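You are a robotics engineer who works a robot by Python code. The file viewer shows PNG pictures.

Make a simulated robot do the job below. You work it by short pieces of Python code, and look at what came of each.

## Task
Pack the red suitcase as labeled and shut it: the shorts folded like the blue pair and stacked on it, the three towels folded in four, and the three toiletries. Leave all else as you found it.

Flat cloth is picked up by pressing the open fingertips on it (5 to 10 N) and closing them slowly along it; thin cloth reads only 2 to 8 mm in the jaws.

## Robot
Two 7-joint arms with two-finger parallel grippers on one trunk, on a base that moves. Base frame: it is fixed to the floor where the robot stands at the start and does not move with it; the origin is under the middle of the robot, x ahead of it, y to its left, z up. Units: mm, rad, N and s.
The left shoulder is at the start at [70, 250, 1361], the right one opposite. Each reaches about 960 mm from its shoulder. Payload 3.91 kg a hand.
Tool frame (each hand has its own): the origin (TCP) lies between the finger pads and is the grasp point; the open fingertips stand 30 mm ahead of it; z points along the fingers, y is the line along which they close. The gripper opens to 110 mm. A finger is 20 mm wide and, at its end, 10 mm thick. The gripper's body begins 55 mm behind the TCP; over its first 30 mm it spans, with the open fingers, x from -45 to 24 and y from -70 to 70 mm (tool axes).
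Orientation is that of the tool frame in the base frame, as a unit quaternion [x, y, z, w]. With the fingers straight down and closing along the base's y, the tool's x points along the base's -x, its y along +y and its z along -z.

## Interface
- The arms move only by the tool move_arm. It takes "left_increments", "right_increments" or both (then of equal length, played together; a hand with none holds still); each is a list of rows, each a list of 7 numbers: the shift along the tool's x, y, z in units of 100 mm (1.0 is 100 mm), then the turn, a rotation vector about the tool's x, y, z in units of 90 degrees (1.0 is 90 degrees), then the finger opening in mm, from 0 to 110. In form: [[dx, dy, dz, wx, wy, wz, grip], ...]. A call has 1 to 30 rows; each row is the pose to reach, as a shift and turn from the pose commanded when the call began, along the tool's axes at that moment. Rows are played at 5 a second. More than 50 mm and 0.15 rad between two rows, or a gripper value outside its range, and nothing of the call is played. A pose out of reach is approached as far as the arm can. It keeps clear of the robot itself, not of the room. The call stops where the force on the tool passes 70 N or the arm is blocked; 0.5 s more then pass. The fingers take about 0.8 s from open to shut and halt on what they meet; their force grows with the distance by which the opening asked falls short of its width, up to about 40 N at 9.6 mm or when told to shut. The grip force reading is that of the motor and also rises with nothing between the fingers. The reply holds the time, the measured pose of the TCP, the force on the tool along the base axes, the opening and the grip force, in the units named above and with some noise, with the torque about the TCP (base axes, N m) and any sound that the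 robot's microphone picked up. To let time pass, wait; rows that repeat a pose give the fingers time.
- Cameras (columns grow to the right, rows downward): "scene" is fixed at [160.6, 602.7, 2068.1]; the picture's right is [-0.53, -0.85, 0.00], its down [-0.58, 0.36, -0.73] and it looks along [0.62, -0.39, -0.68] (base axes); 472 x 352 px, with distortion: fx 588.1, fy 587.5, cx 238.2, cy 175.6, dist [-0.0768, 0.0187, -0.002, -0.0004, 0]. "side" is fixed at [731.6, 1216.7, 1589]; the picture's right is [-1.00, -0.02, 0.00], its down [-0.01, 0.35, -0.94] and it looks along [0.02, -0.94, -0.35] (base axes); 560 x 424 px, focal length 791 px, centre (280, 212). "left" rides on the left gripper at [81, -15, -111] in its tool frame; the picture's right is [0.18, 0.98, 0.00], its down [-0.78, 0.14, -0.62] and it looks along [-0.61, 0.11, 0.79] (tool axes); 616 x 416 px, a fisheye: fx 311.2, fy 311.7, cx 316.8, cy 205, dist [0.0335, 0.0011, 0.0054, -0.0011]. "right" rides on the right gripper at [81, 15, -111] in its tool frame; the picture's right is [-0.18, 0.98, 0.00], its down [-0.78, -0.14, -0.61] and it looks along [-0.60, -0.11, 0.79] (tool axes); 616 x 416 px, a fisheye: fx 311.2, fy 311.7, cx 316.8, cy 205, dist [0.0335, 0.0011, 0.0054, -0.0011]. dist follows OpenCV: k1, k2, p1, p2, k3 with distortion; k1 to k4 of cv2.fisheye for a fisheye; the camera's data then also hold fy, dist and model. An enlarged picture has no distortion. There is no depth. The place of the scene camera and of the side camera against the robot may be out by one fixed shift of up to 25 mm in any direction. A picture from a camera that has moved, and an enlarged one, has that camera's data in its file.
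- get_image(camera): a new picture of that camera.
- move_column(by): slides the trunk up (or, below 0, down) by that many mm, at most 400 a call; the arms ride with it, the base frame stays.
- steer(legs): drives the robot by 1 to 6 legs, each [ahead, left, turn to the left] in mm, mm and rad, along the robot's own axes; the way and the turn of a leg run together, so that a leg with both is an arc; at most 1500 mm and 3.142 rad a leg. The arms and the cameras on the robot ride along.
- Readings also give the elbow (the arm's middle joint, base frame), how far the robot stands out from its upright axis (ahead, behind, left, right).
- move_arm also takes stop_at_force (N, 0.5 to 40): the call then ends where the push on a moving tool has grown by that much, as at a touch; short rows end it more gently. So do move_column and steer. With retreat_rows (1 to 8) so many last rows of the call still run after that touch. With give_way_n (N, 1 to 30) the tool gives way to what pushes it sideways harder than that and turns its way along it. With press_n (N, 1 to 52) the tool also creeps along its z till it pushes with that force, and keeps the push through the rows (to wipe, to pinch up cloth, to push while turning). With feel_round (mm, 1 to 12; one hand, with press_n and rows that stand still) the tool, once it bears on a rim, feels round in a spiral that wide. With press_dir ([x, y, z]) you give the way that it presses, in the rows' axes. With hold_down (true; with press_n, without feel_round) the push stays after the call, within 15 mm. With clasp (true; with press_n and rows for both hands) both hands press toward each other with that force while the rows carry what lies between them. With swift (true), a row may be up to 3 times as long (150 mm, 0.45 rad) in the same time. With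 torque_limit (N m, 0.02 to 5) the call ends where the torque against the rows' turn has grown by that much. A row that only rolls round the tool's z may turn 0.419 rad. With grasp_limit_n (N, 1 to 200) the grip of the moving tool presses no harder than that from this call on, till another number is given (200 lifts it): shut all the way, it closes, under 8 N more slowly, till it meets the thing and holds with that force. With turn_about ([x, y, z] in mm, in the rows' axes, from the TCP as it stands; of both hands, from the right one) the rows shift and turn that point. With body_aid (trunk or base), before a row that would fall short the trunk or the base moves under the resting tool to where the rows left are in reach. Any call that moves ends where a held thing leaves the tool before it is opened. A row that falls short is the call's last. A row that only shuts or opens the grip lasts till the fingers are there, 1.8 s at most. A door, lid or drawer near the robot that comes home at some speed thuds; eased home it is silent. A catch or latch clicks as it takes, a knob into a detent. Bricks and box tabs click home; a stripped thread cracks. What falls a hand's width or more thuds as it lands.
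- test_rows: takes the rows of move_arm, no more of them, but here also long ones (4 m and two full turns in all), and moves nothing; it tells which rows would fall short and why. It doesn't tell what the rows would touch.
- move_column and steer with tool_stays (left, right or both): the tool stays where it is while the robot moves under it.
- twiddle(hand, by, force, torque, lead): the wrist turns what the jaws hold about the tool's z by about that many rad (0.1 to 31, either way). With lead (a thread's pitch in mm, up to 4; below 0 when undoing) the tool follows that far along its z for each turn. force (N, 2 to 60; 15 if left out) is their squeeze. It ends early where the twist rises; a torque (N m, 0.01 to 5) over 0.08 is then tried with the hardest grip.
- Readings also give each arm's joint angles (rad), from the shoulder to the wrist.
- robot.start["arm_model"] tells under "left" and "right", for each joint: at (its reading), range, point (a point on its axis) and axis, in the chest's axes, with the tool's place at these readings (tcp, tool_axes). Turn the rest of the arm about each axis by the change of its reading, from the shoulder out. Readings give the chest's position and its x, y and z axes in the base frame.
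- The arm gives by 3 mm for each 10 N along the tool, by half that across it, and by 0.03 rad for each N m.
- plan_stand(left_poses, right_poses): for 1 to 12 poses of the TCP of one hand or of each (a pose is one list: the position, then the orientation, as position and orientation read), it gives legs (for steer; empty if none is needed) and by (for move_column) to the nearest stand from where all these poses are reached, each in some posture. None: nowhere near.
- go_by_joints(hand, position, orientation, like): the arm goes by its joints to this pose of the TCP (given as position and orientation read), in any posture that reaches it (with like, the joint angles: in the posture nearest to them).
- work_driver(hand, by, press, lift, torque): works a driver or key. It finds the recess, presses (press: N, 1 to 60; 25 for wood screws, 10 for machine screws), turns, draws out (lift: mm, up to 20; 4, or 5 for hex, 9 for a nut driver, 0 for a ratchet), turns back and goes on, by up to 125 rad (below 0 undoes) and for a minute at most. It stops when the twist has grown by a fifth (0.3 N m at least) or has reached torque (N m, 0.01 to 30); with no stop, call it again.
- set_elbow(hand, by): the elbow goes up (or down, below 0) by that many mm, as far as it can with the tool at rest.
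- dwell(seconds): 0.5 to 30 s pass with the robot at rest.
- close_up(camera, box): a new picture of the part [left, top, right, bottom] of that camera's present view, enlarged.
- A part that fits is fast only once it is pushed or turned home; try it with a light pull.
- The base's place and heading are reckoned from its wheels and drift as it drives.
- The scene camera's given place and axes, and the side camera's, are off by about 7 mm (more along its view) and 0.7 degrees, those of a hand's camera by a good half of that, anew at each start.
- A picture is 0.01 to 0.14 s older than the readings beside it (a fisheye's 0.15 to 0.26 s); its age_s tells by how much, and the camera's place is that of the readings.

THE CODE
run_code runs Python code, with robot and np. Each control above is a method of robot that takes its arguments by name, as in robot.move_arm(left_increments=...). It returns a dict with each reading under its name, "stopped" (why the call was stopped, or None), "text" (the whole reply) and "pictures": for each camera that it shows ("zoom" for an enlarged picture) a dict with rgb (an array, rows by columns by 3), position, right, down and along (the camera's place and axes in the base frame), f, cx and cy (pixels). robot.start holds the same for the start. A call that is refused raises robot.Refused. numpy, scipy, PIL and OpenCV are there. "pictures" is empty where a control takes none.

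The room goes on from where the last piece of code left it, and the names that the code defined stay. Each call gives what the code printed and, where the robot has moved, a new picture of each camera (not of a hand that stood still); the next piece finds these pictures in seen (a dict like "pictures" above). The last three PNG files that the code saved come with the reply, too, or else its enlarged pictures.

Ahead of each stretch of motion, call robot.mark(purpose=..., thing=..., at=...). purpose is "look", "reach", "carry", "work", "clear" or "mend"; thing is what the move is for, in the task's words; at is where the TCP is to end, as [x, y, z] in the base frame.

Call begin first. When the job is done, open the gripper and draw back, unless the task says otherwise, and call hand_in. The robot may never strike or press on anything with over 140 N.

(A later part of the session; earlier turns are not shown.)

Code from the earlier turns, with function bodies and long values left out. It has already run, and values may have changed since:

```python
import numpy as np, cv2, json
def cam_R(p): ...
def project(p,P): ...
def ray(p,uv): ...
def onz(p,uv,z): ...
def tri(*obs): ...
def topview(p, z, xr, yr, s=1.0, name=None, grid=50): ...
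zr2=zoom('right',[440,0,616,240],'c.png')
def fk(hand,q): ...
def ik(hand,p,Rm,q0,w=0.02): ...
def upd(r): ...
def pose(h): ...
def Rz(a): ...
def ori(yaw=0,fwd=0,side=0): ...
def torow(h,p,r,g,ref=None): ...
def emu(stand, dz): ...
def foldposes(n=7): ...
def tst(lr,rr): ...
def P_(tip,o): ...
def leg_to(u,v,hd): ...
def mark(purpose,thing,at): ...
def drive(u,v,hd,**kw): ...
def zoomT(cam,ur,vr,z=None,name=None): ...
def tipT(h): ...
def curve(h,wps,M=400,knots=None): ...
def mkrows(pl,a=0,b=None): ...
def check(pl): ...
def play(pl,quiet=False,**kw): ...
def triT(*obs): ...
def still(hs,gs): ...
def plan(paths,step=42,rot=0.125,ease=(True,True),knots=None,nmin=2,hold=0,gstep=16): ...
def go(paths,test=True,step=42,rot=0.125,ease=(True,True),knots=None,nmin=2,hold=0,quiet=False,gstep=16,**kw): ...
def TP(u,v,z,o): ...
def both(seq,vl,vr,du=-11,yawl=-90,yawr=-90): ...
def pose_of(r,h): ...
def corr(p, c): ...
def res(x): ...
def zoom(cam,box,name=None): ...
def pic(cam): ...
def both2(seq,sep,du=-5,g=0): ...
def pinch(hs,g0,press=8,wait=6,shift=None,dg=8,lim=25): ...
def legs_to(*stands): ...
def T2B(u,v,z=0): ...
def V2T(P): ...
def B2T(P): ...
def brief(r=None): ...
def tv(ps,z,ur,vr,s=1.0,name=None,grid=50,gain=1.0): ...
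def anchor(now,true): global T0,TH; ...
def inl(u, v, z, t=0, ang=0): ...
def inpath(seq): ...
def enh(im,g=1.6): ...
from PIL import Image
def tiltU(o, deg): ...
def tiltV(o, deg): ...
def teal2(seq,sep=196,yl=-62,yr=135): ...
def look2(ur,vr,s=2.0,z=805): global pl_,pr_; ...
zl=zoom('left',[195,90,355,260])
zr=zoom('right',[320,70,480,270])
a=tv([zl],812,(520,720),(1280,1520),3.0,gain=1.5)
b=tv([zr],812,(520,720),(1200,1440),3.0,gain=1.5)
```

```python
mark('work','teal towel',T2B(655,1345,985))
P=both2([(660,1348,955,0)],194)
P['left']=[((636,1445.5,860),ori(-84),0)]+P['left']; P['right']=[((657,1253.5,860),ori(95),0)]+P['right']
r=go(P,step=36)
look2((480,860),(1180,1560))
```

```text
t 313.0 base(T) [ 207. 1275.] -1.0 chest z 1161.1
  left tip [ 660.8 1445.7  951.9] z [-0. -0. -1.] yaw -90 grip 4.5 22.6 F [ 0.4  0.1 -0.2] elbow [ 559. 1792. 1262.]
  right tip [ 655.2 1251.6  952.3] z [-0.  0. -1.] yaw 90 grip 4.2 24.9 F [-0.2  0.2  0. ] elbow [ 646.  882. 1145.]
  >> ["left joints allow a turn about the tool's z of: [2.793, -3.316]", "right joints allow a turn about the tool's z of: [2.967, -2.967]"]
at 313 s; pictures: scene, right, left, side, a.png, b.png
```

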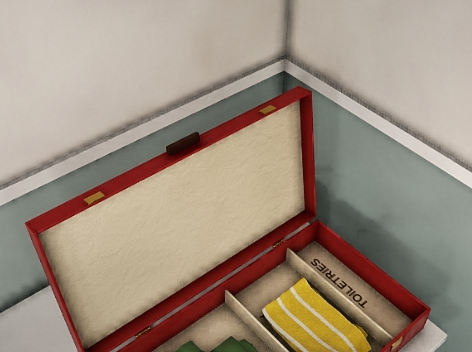

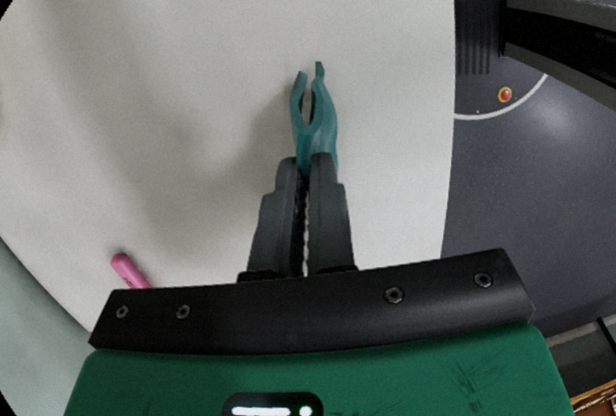

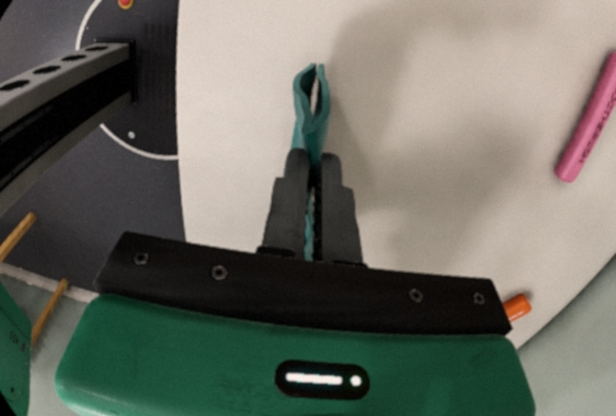

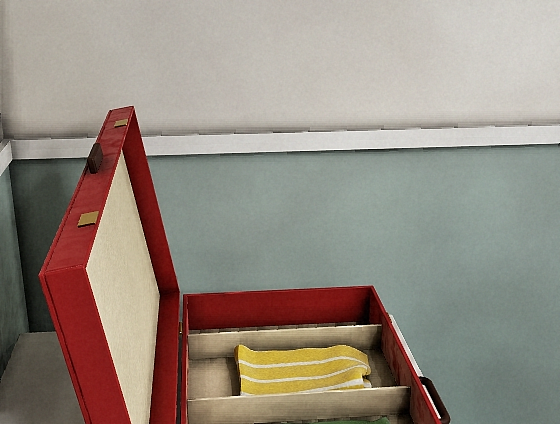

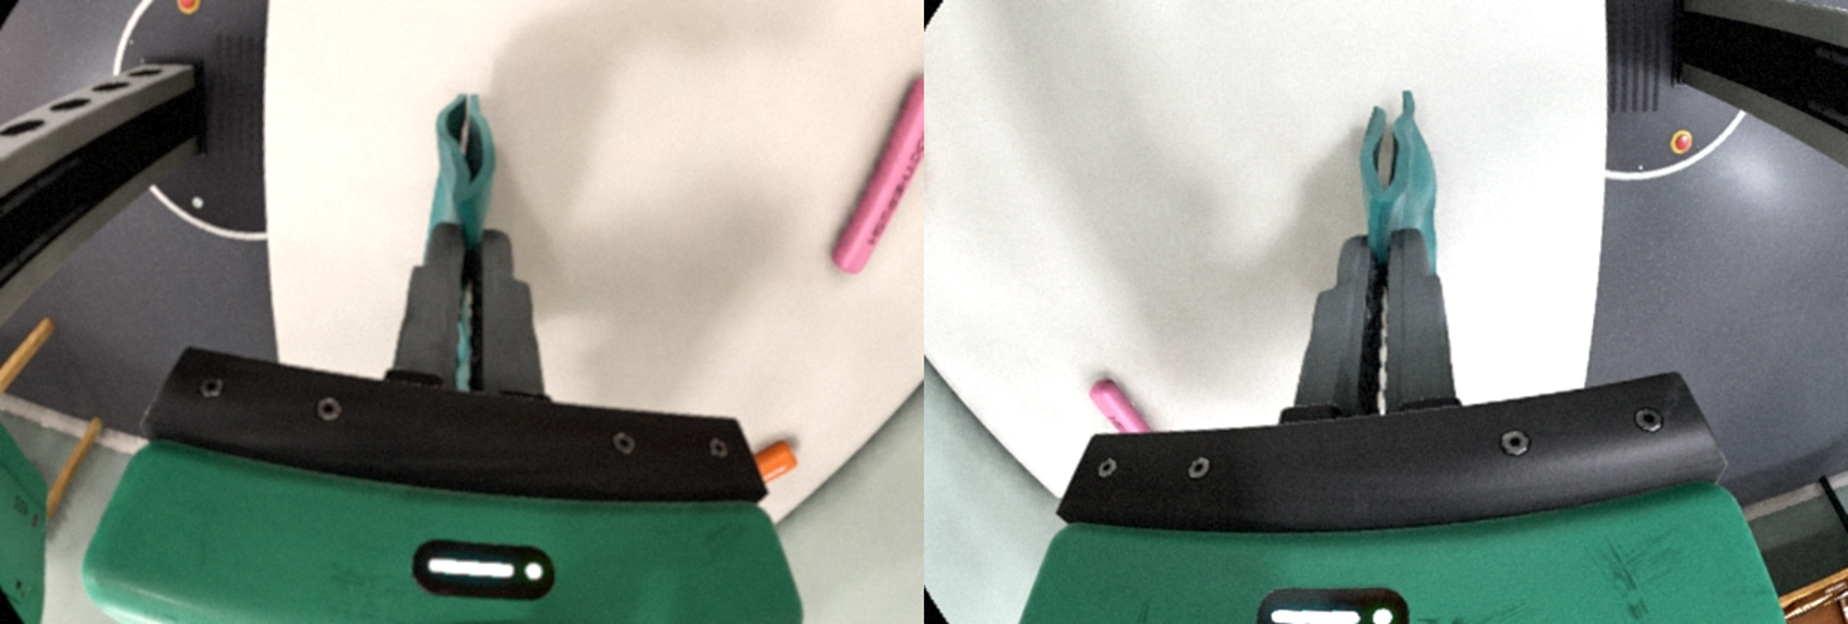

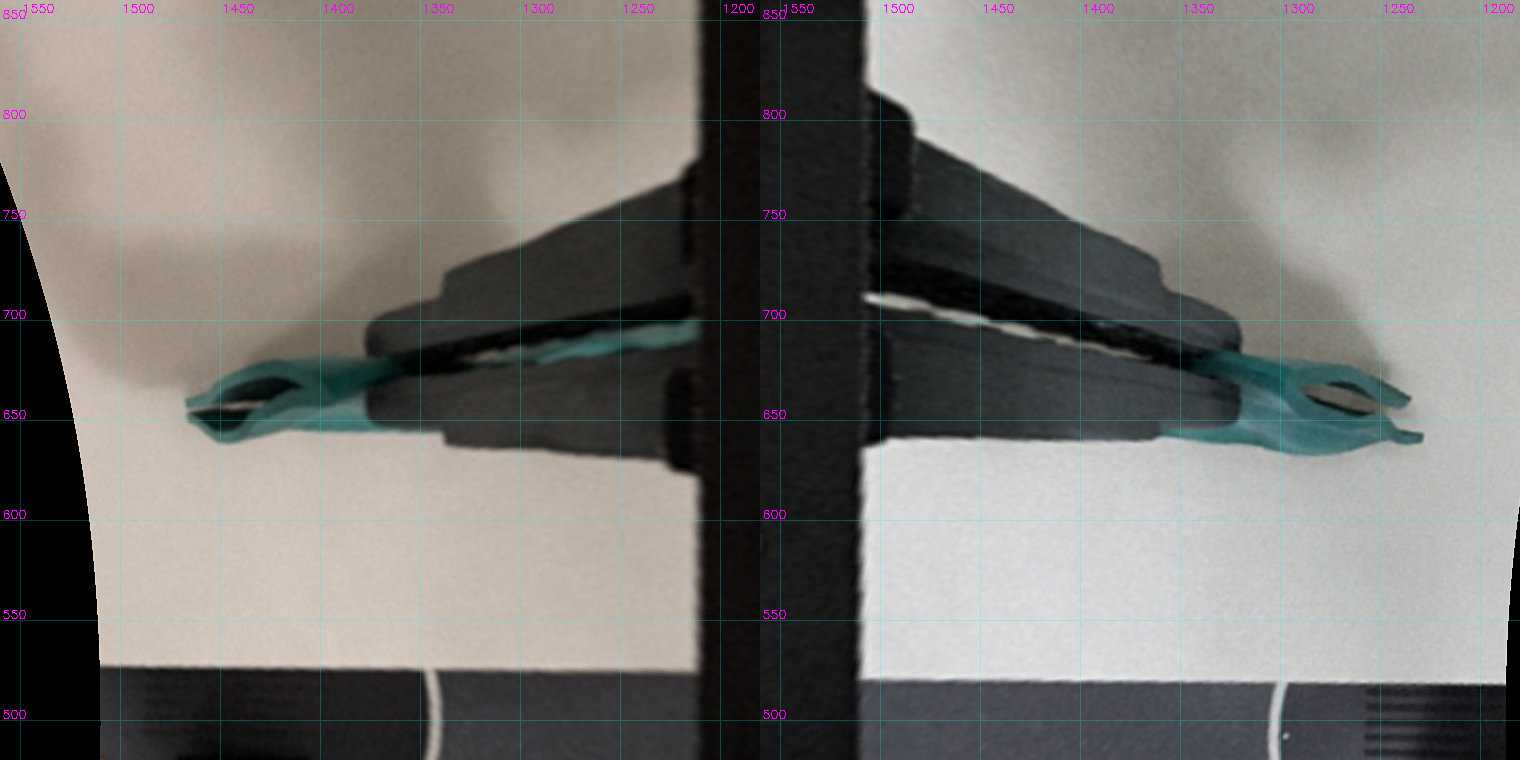

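```python
mark('work','teal towel',T2B(825,1340,848))
r=go(both2([(672,1347,925,-3),(715,1345,892,-12),(775,1342,848,-23),(825,1340,821,-28)],195),step=30)
mark('clear','teal towel',T2B(800,1340,950))
P=both2([(828,1340,821,-28),(838,1340,852,-20)],195,g=26)
P['left']+=[((790,1400,930),ori(-45),58)]
P['right']+=[((760,1160,935),ori(45),58)]
r=go(P,knots=[0,0.2,0.42,1],gstep=14)
look2((560,940),(1160,1540))
```

```text
t 316.0 base(T) [ 207. 1275.] -1.0 chest z 1161.1
  left tip [ 825.1 1437.3  820.7] z [-0.47  0.   -0.88] yaw -90 grip 4.5 23.0 F [ 0.3 -0.1 -0.2] elbow [ 658. 1659. 1151.]
  right tip [ 819.3 1241.9  820.2] z [-0.46  0.   -0.89] yaw 90 grip 4.2 24.3 F [-0.4  0.2  0.3] elbow [ 658.  980. 1068.]
  >> ["left joints allow a turn about the tool's z of: [2.094, -4.014]", "right joints allow a turn about the tool's z of: [3.84, -2.269]"]
t 319.4 base(T) [ 207. 1275.] -1.0 chest z 1161.1
  left tip [ 789.8 1400.   930.3] z [ 0.  0. -1.] yaw -45 grip 56.6 0.1 F [ 0.4 -0.1  0.1] elbow [ 618. 1709. 1272.]
  right tip [ 761.  1159.1  935.6] z [-0.  0. -1.] yaw 45 grip 59.2 0.2 F [-0.2  0.1  0.1] elbow [ 615.  817. 1150.]
  >> ["left joints allow a turn about the tool's z of: [3.316, -2.793]", "right joints allow a turn about the tool's z of: [2.443, -3.316]"]
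at 319 s; pictures: scene, right, left, side, a.png, b.png
```

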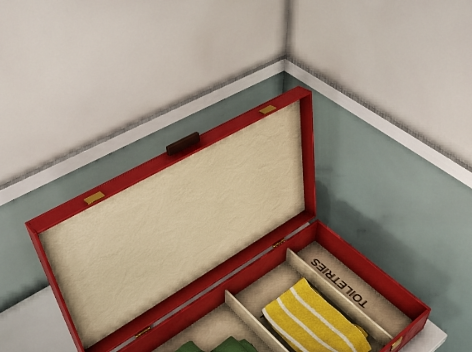

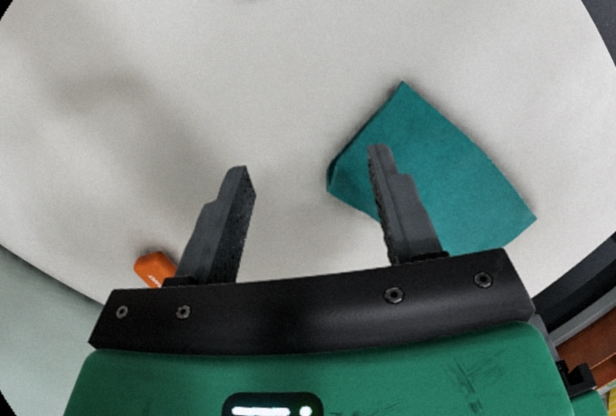

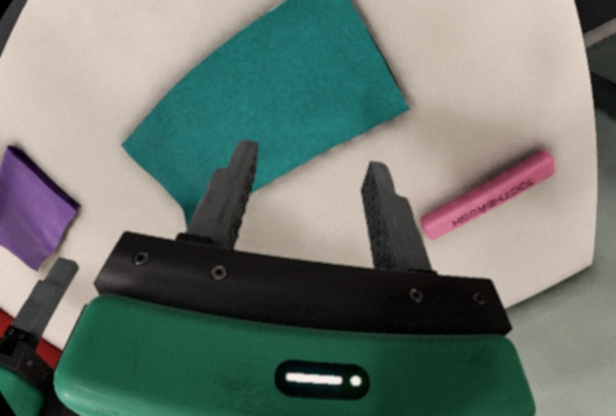

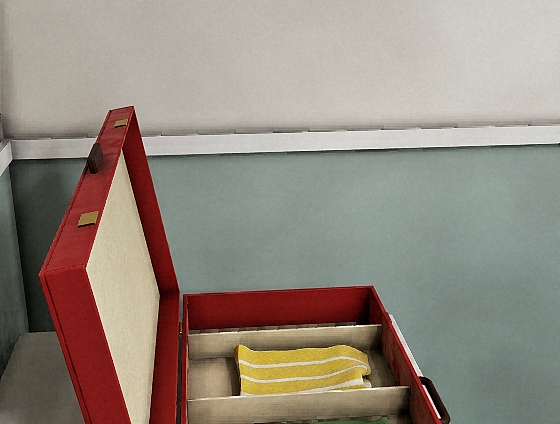

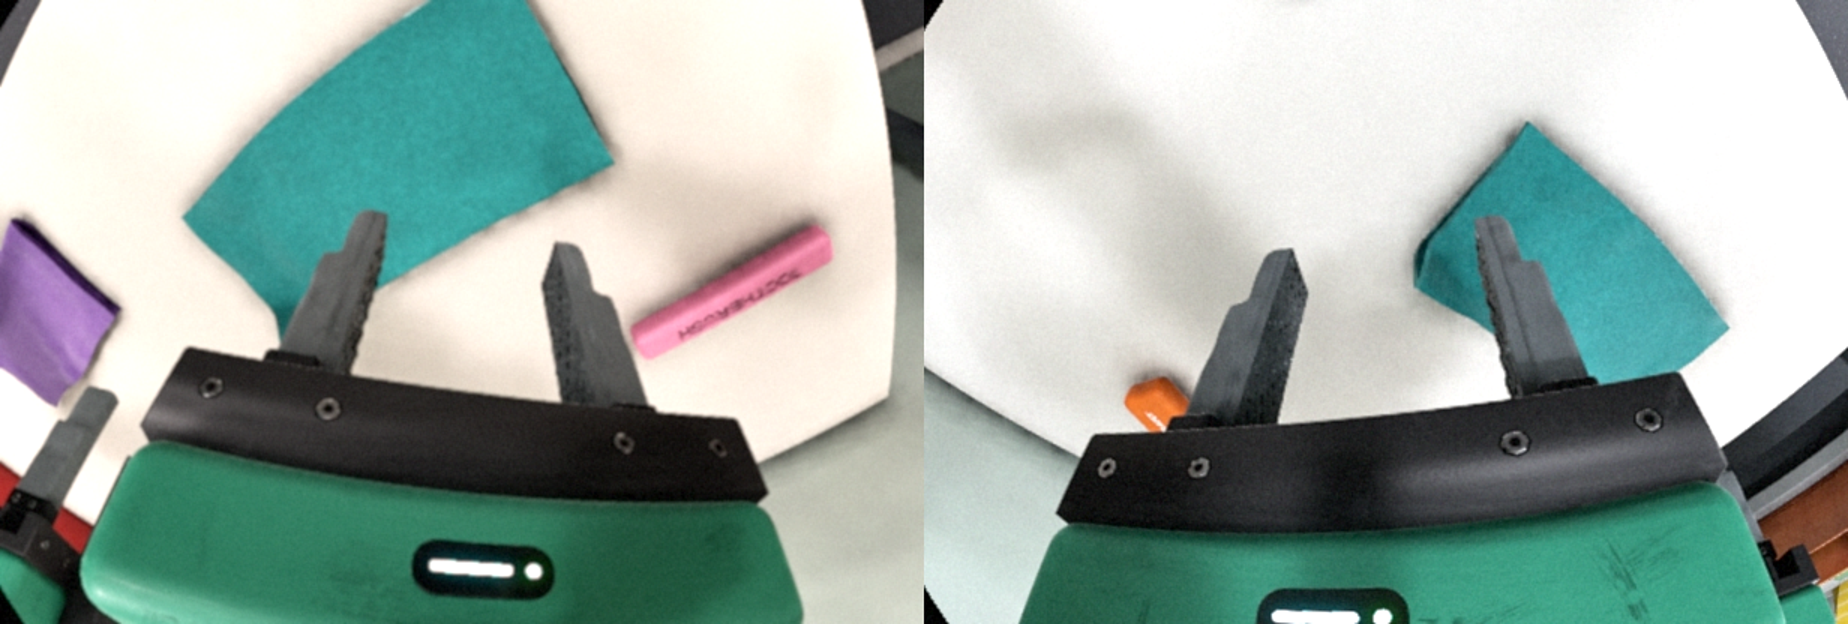

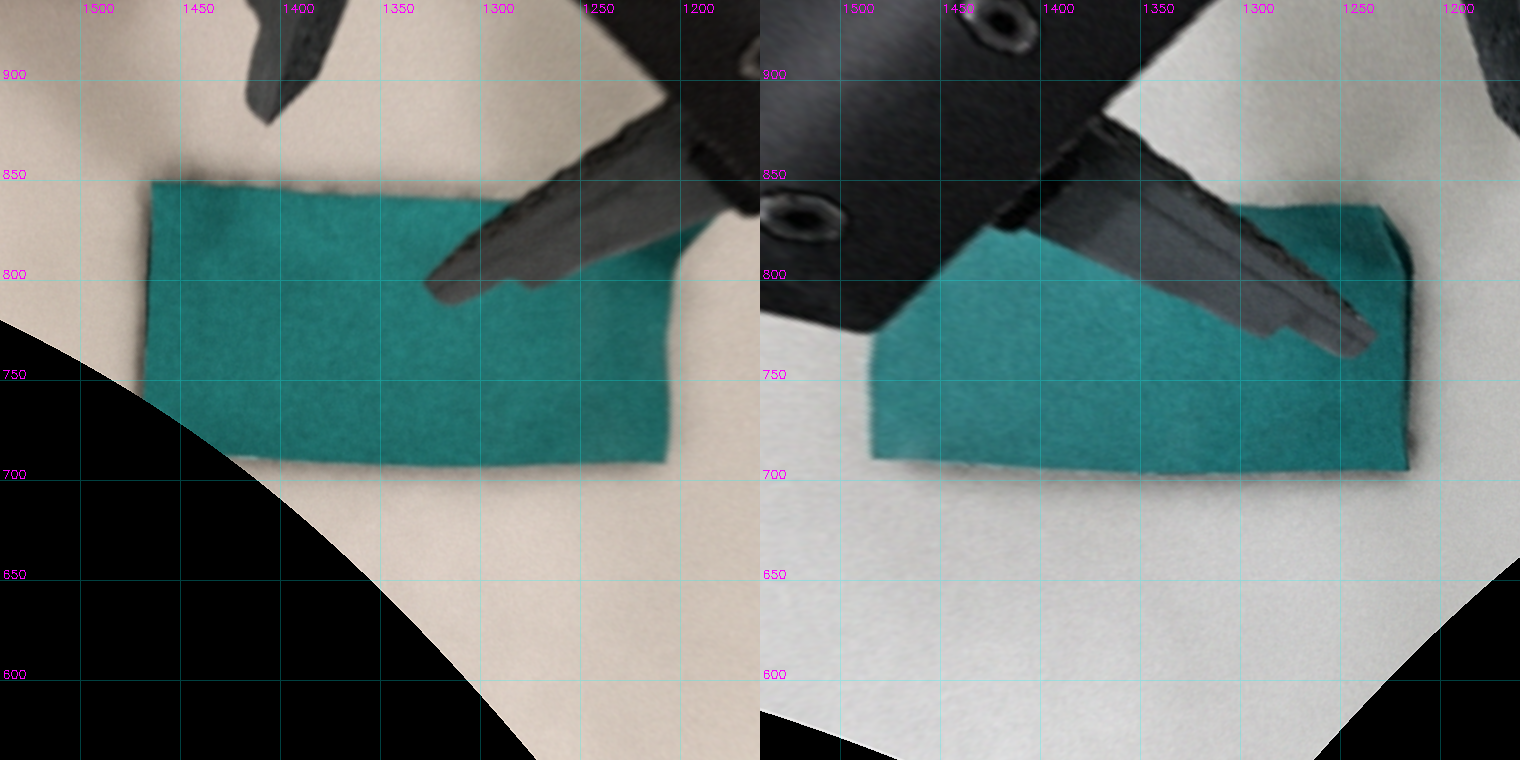

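```python
zr=zoom('right',[310,65,450,225]); zl=zoom('left',[270,-50,430,130]); zp=zoom('left',[-40,130,100,290])
Image.fromarray(np.hstack([cv2.resize(enh(z['rgb'],1.4),(616,616)) for z in (zr,zl,zp)])).save('a.png')
zr2=zoom('right',[60,-150,420,120])
Image.fromarray(zr2['rgb']).save('b.png')
a=tv([zp],812,(540,800),(780,1120),2.0,gain=1.4); b=tv([zr2],812,(540,800),(780,1120),2.0,gain=1.4)
Image.fromarray(np.hstack([a,b])).save('c.png')
```

```text
Traceback (most recent call last):
  File "code113", line 1, in <module>
    zr=zoom('right',[310,65,450,225]); zl=zoom('left',[270,-50,430,130]); zp=zoom('left',[-40,130,100,290])
                                          ~~~~^^^^^^^^^^^^^^^^^^^^^^^^^^
  File "code46", line 27, in zoom
    z=_zoom(cam,box,name); return corr(z,CAL[cam]) if cam in CAL else z
  File "code5", line 5, in zoom
    z=robot.close_up(camera=cam,box=[int(round(b)) for b in box])['pictures']['zoom']
      ~~~~~~~~~~~~~~^^^^^^^^^^^^^^^^^^^^^^^^^^^^^^^^^^^^^^^^^^^^^
Refused: -50 is not a number from 0 to 416
at 319 s; pictures: 450_zoom.png
```

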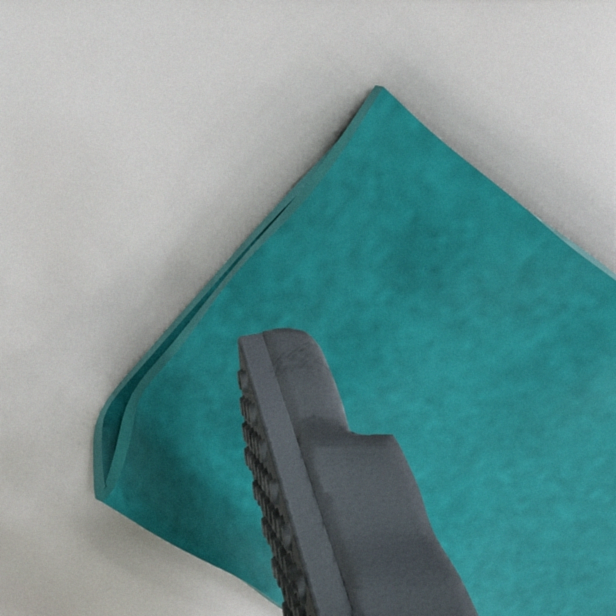

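```python
mark('reach','teal and purple towels',T2B(655,946,920))
r=go({'left':[((774,1345,880),ori(0),60)],'right':[((700,1040,930),ori(20),60),((655,946,895),ori(0),60)]})
pl_=pic('left'); pr_=pic('right')
Image.fromarray(np.hstack([enh(pl_['rgb'],1.3),enh(pr_['rgb'],1.3)])).resize((1848,624)).save('a.png')
a=tv([pl_],811,(620,920),(1170,1510),2.2); b=tv([pr_],811,(500,800),(780,1120),2.2)
Image.fromarray(np.hstack([a,b])).save('b.png')
```

```text
t 322.3 base(T) [ 207. 1275.] -1.0 chest z 1162.8
  left tip [ 773.4 1345.4  879.7] z [-0. -0. -1.] yaw 0 grip 59.5 0.1 F [ 0.3  0.2 -0.3] elbow [ 645. 1656. 1264.]
  right tip [655.8 947.8 895.4] z [ 0.  0. -1.] yaw 0 grip 59.2 0.1 F [-0.5 -0.1  0.7] elbow [ 427.  654. 1138.]
  >> ["left joints allow a turn about the tool's z of: [4.189, -1.92]", "right joints allow a turn about the tool's z of: [1.92, -3.84]"]
at 322 s; pictures: scene, right, left, side, a.png, b.png
```

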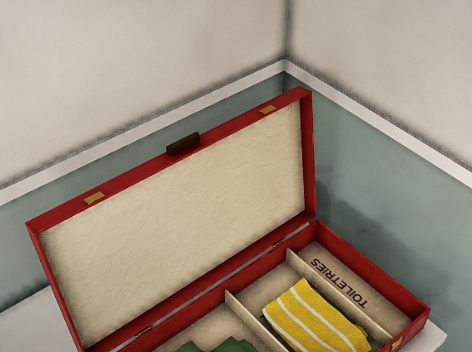

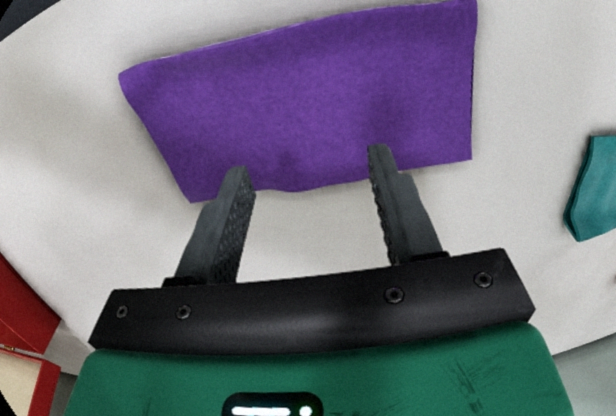

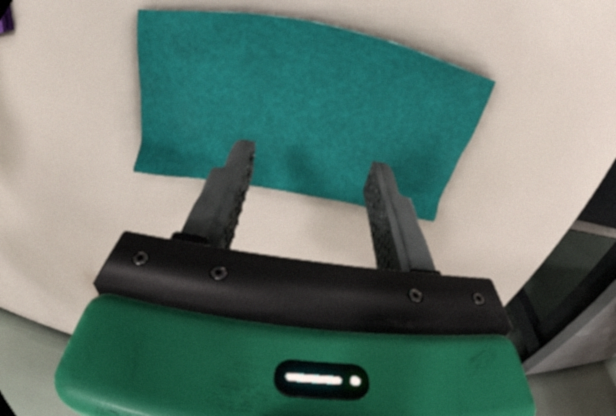

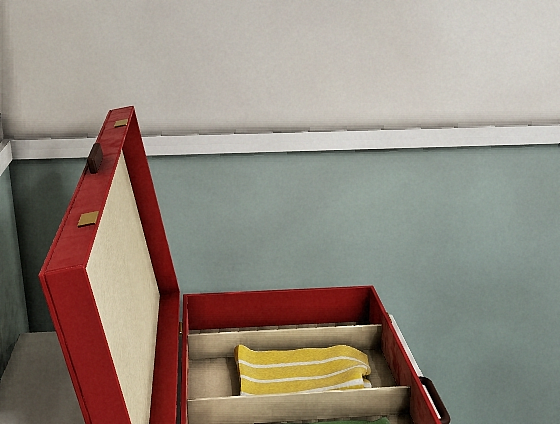

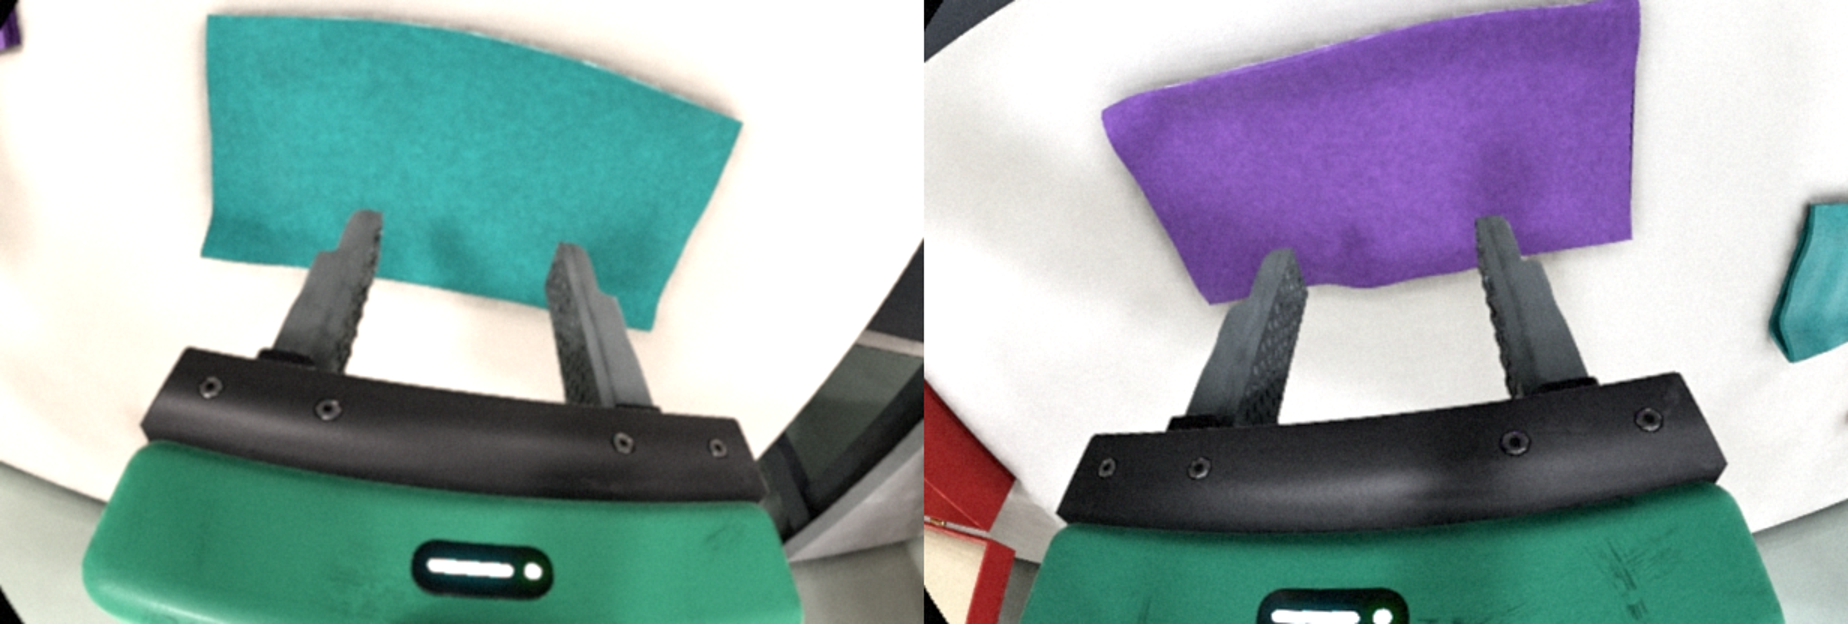

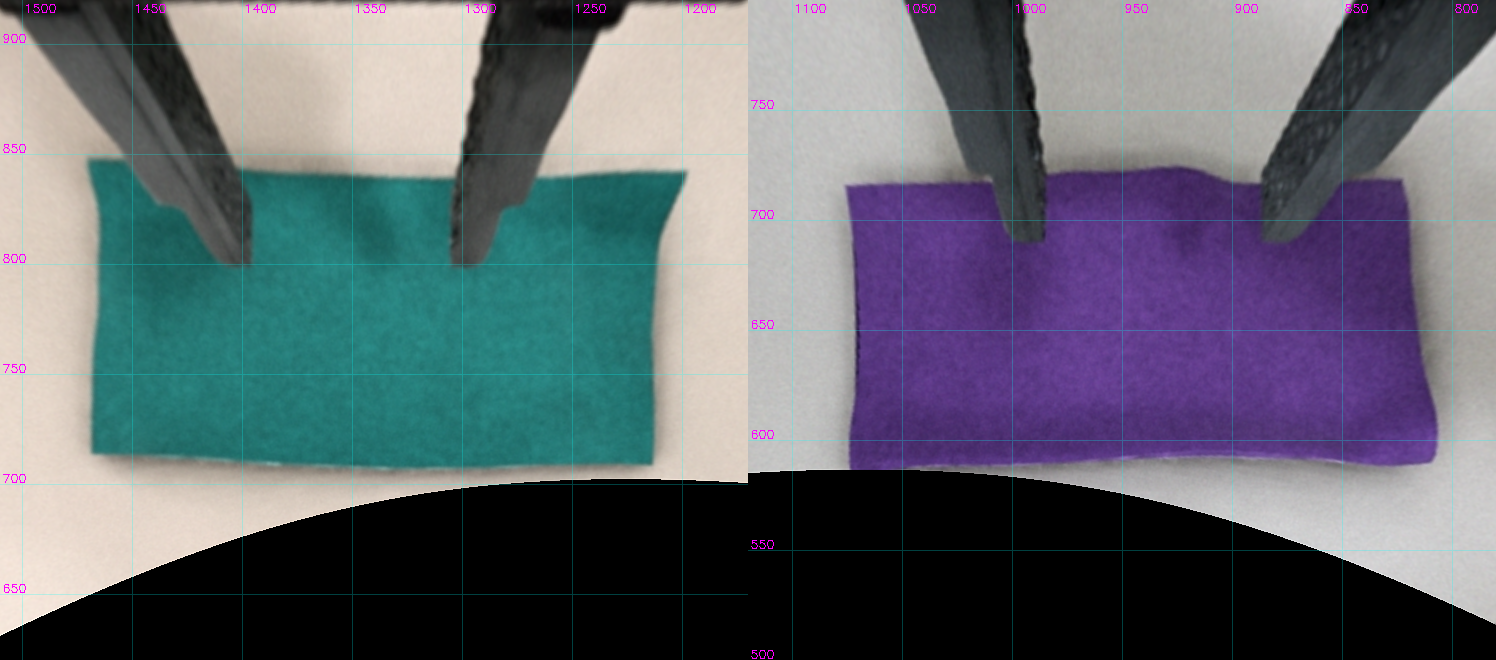

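```python
mark('reach','teal and purple towels',T2B(649,944,845))
r=go({'left':[((775,1340,815),ori(0),60)],'right':[((649,944,815.5),ori(1),60)]},step=30)
mark('work','teal and purple towels',T2B(649,944,840))
r=pinch(['left','right'],60,press=9,wait=6)
pl_=pic('left'); pr_=pic('right')
Image.fromarray(np.hstack([enh(pl_['rgb'],1.3),enh(pr_['rgb'],1.3)])).resize((1848,624)).save('a.png')
```

```text
t 323.8 base(T) [ 207. 1275.] -1.0 chest z 1162.4
  left tip [ 774.5 1340.   815.7] z [ 0.  0. -1.] yaw 0 grip 59.5 0.1 F [ 0.5  0.3 -0.1] elbow [ 659. 1638. 1229.]
  right tip [648.1 943.6 815.3] z [-0. -0. -1.] yaw 1 grip 59.2 0.0 F [-0.2  0.2  0.3] elbow [ 428.  656. 1120.]
  >> ["left joints allow a turn about the tool's z of: [4.189, -1.92]", "right joints allow a turn about the tool's z of: [2.094, -4.014]"]
t 328.5 base(T) [ 207. 1275.] -1.0 chest z 1162.4
  left tip [ 775.1 1339.3  809.8] z [ 0.  0. -1.] yaw 0 grip 10.2 22.6 F [-0.8  1.3  8.5] elbow [ 661. 1636. 1223.]
  right tip [648.8 943.5 809.4] z [-0. -0. -1.] yaw 1 grip 11.8 22.0 F [-0.8  0.2 10.3] elbow [ 429.  657. 1117.]
at 328 s; pictures: scene, right, left, side, a.png
```

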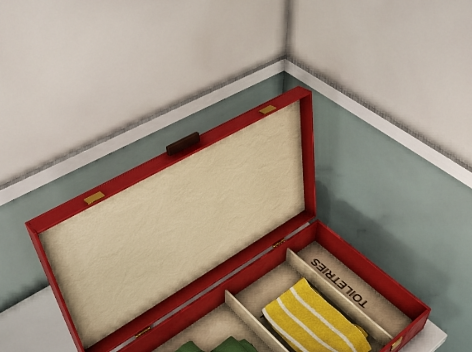

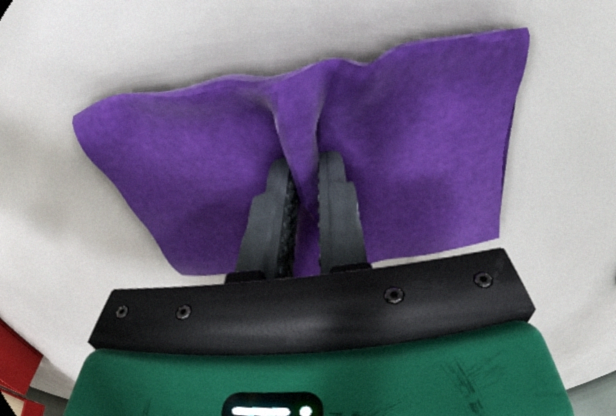

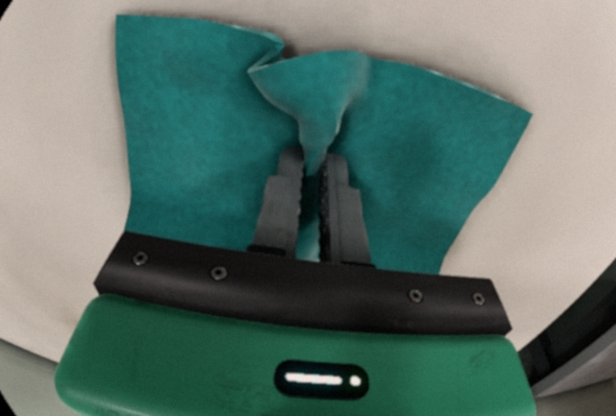

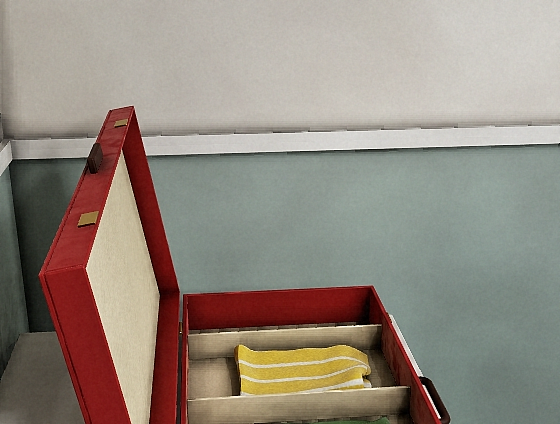

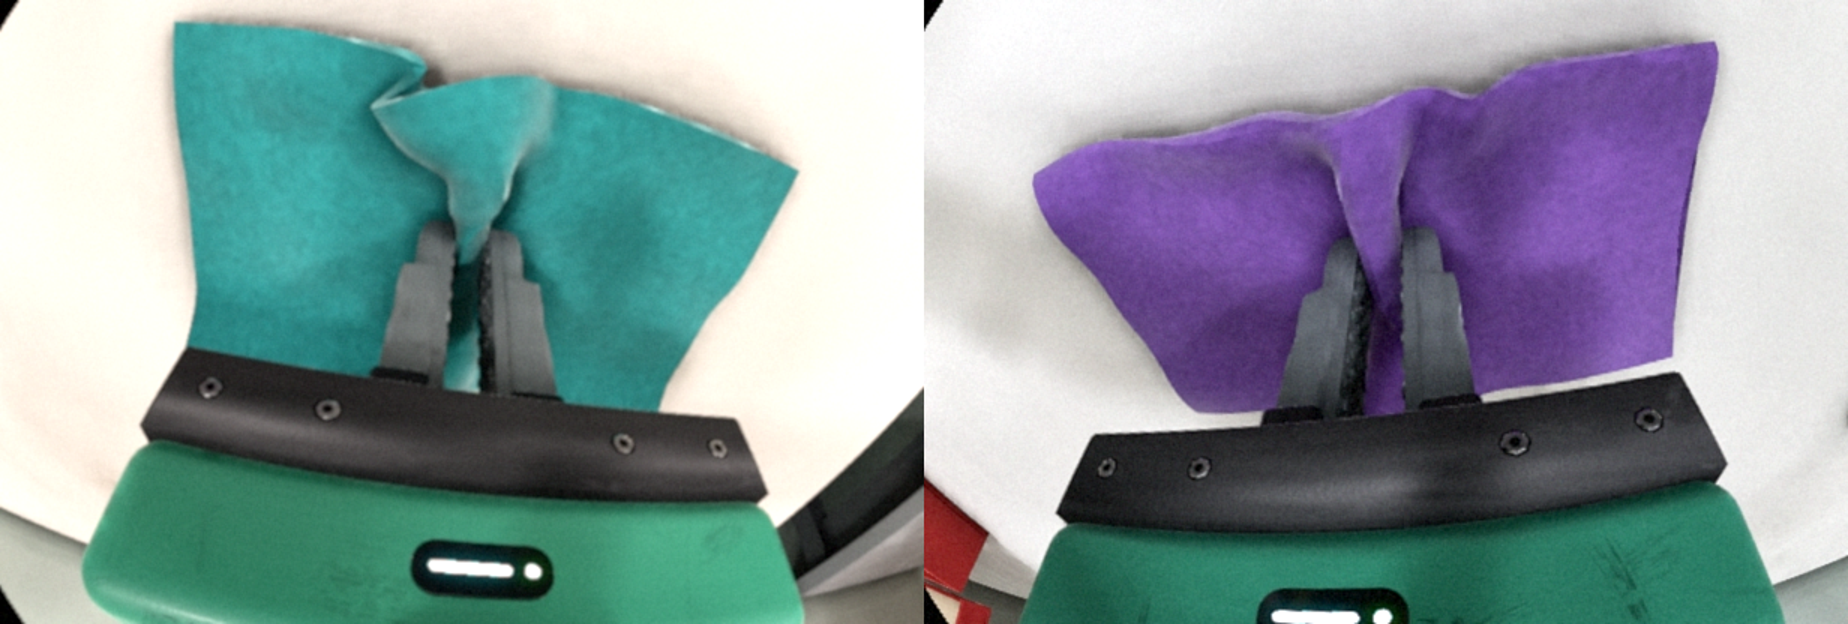

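```python
mark('carry','teal and purple towels',T2B(660,990,990))
r=go({'left':[((774,1341,880),ori(0),0),((760,1365,965),ori(-8),0)],'right':[((649,945,880),ori(1),0),((660,985,965),ori(-8),0)]},step=34)
pl_=pic('left'); pr_=pic('right')
Image.fromarray(np.hstack([enh(pl_['rgb'],1.3),enh(pr_['rgb'],1.3)])).resize((1848,624)).save('a.png')
zl=zoom('left',[200,0,420,200]); zr=zoom('right',[200,0,420,200])
Image.fromarray(np.hstack([cv2.resize(enh(z['rgb'],1.4),(800,800)) for z in (zl,zr)])).save('b.png')
```

```text
t 330.4 base(T) [ 207. 1275.] -1.0 chest z 1161.4
  left tip [ 760.1 1365.8  960.7] z [ 0. -0. -1.] yaw -8 grip 9.3 23.2 F [ 0.7 -0.3 -0.7] elbow [ 617. 1689. 1302.]
  right tip [660.  984.3 961.4] z [-0.  0. -1.] yaw -8 grip 9.0 21.5 F [-0.3 -0.1 -0.2] elbow [ 462.  670. 1162.]
  >> ["left joints allow a turn about the tool's z of: [4.014, -2.094]", "right joints allow a turn about the tool's z of: [1.745, -4.189]"]
at 332 s; pictures: scene, right, left, side, a.png, b.png
```

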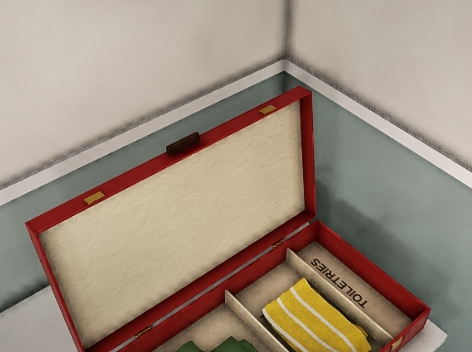

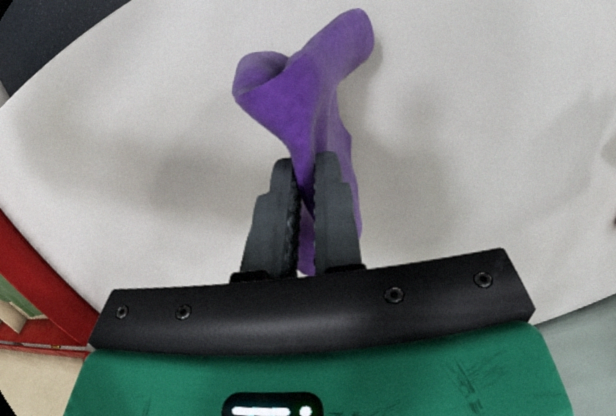

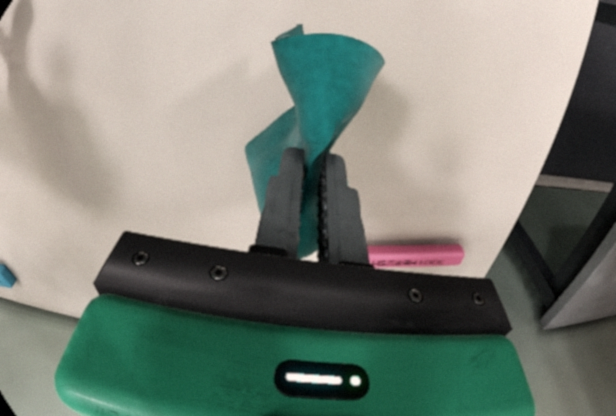

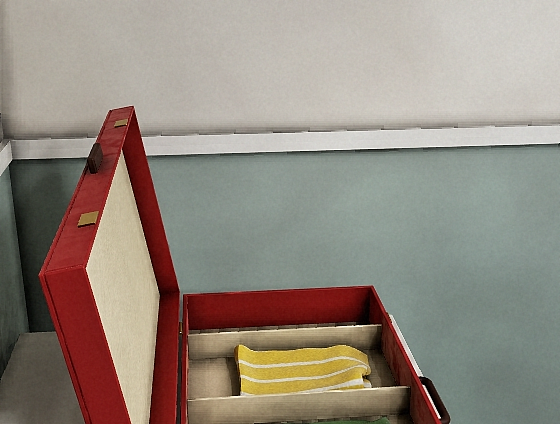

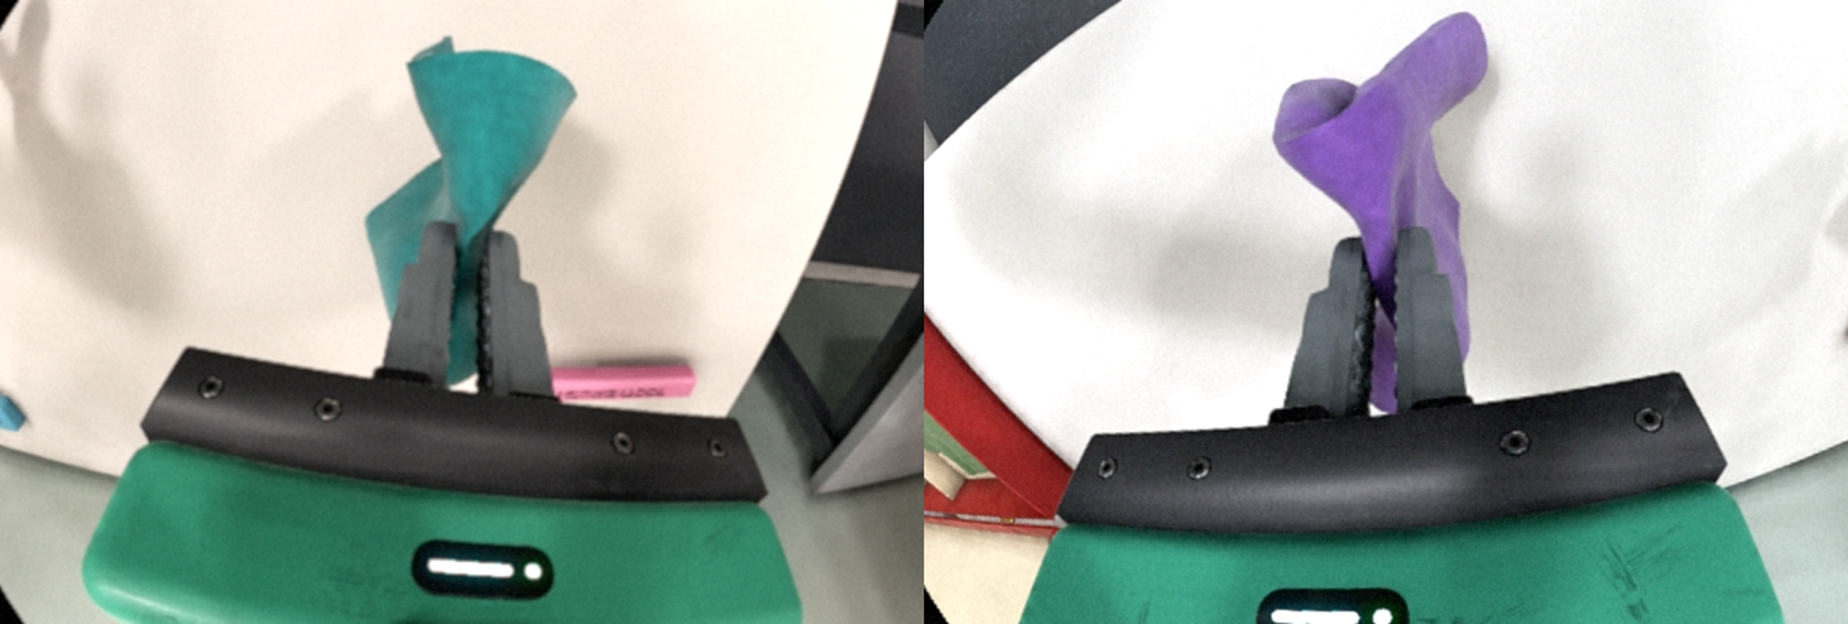

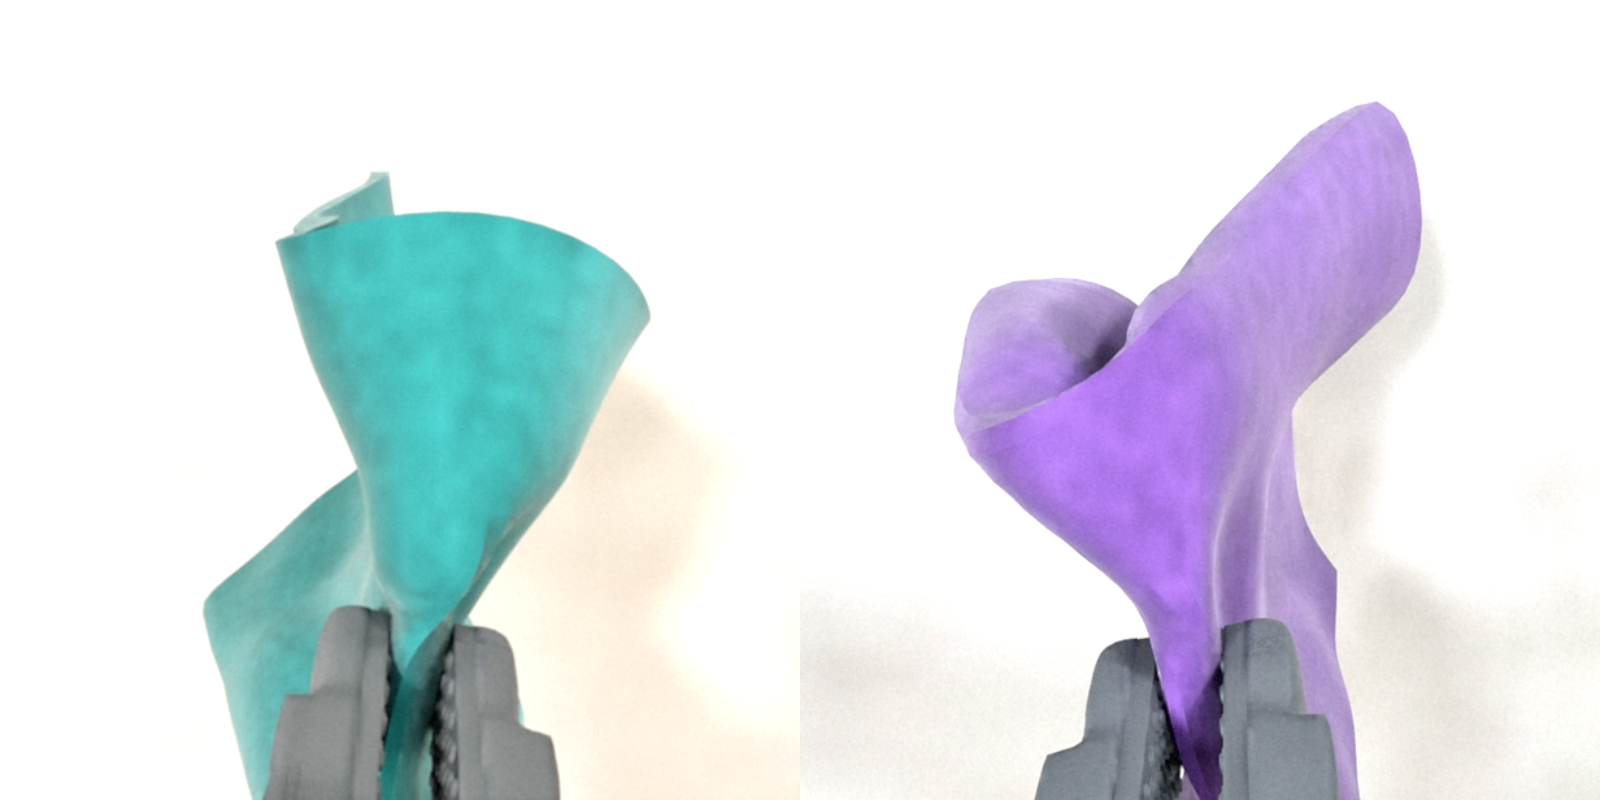

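```python
seq=[(668,968,932,6),(675,920,895,22),(678,862,860,40),(680,810,836,52)]
P={'right':[((u,v,z),tiltV(ori(0),t),0) for u,v,z,t in seq]}
P['left']=[((760-10*i,1366-15*i,965+5*i),ori(-8-10*(i+1)),0) for i in range(4)]
print(check(plan(P,step=28)))
mark('work','purple towel',T2B(680,790,855))
r=go(P,step=28)
pl_=pic('left'); pr_=pic('right')
Image.fromarray(np.hstack([enh(pl_['rgb'],1.3),enh(pr_['rgb'],1.3)])).resize((1848,624)).save('a.png')
b=tv([pr_],815,(540,820),(740,1020),2.5)
Image.fromarray(b).save('b.png')
```

```text
11 rows: every row is in reach
t 335.0 base(T) [ 207. 1275.] -1.0 chest z 1161.4
  left tip [ 730.1 1320.4  980.2] z [ 0.  0. -1.] yaw -48 grip 9.0 23.3 F [ 0.7  0.5 -0.5] elbow [ 628. 1666. 1299.]
  right tip [679.9 809.9 836.1] z [ 0.01  0.79 -0.62] yaw 0 grip 8.3 22.0 F [-0.1  0.2  0.2] elbow [ 337.  629. 1124.]
  >> ["left joints allow a turn about the tool's z of: [3.491, -2.793]", "right joints allow a turn about the tool's z of: [3.316, -2.793]"]
at 335 s; pictures: scene, right, left, side, a.png, b.png
```

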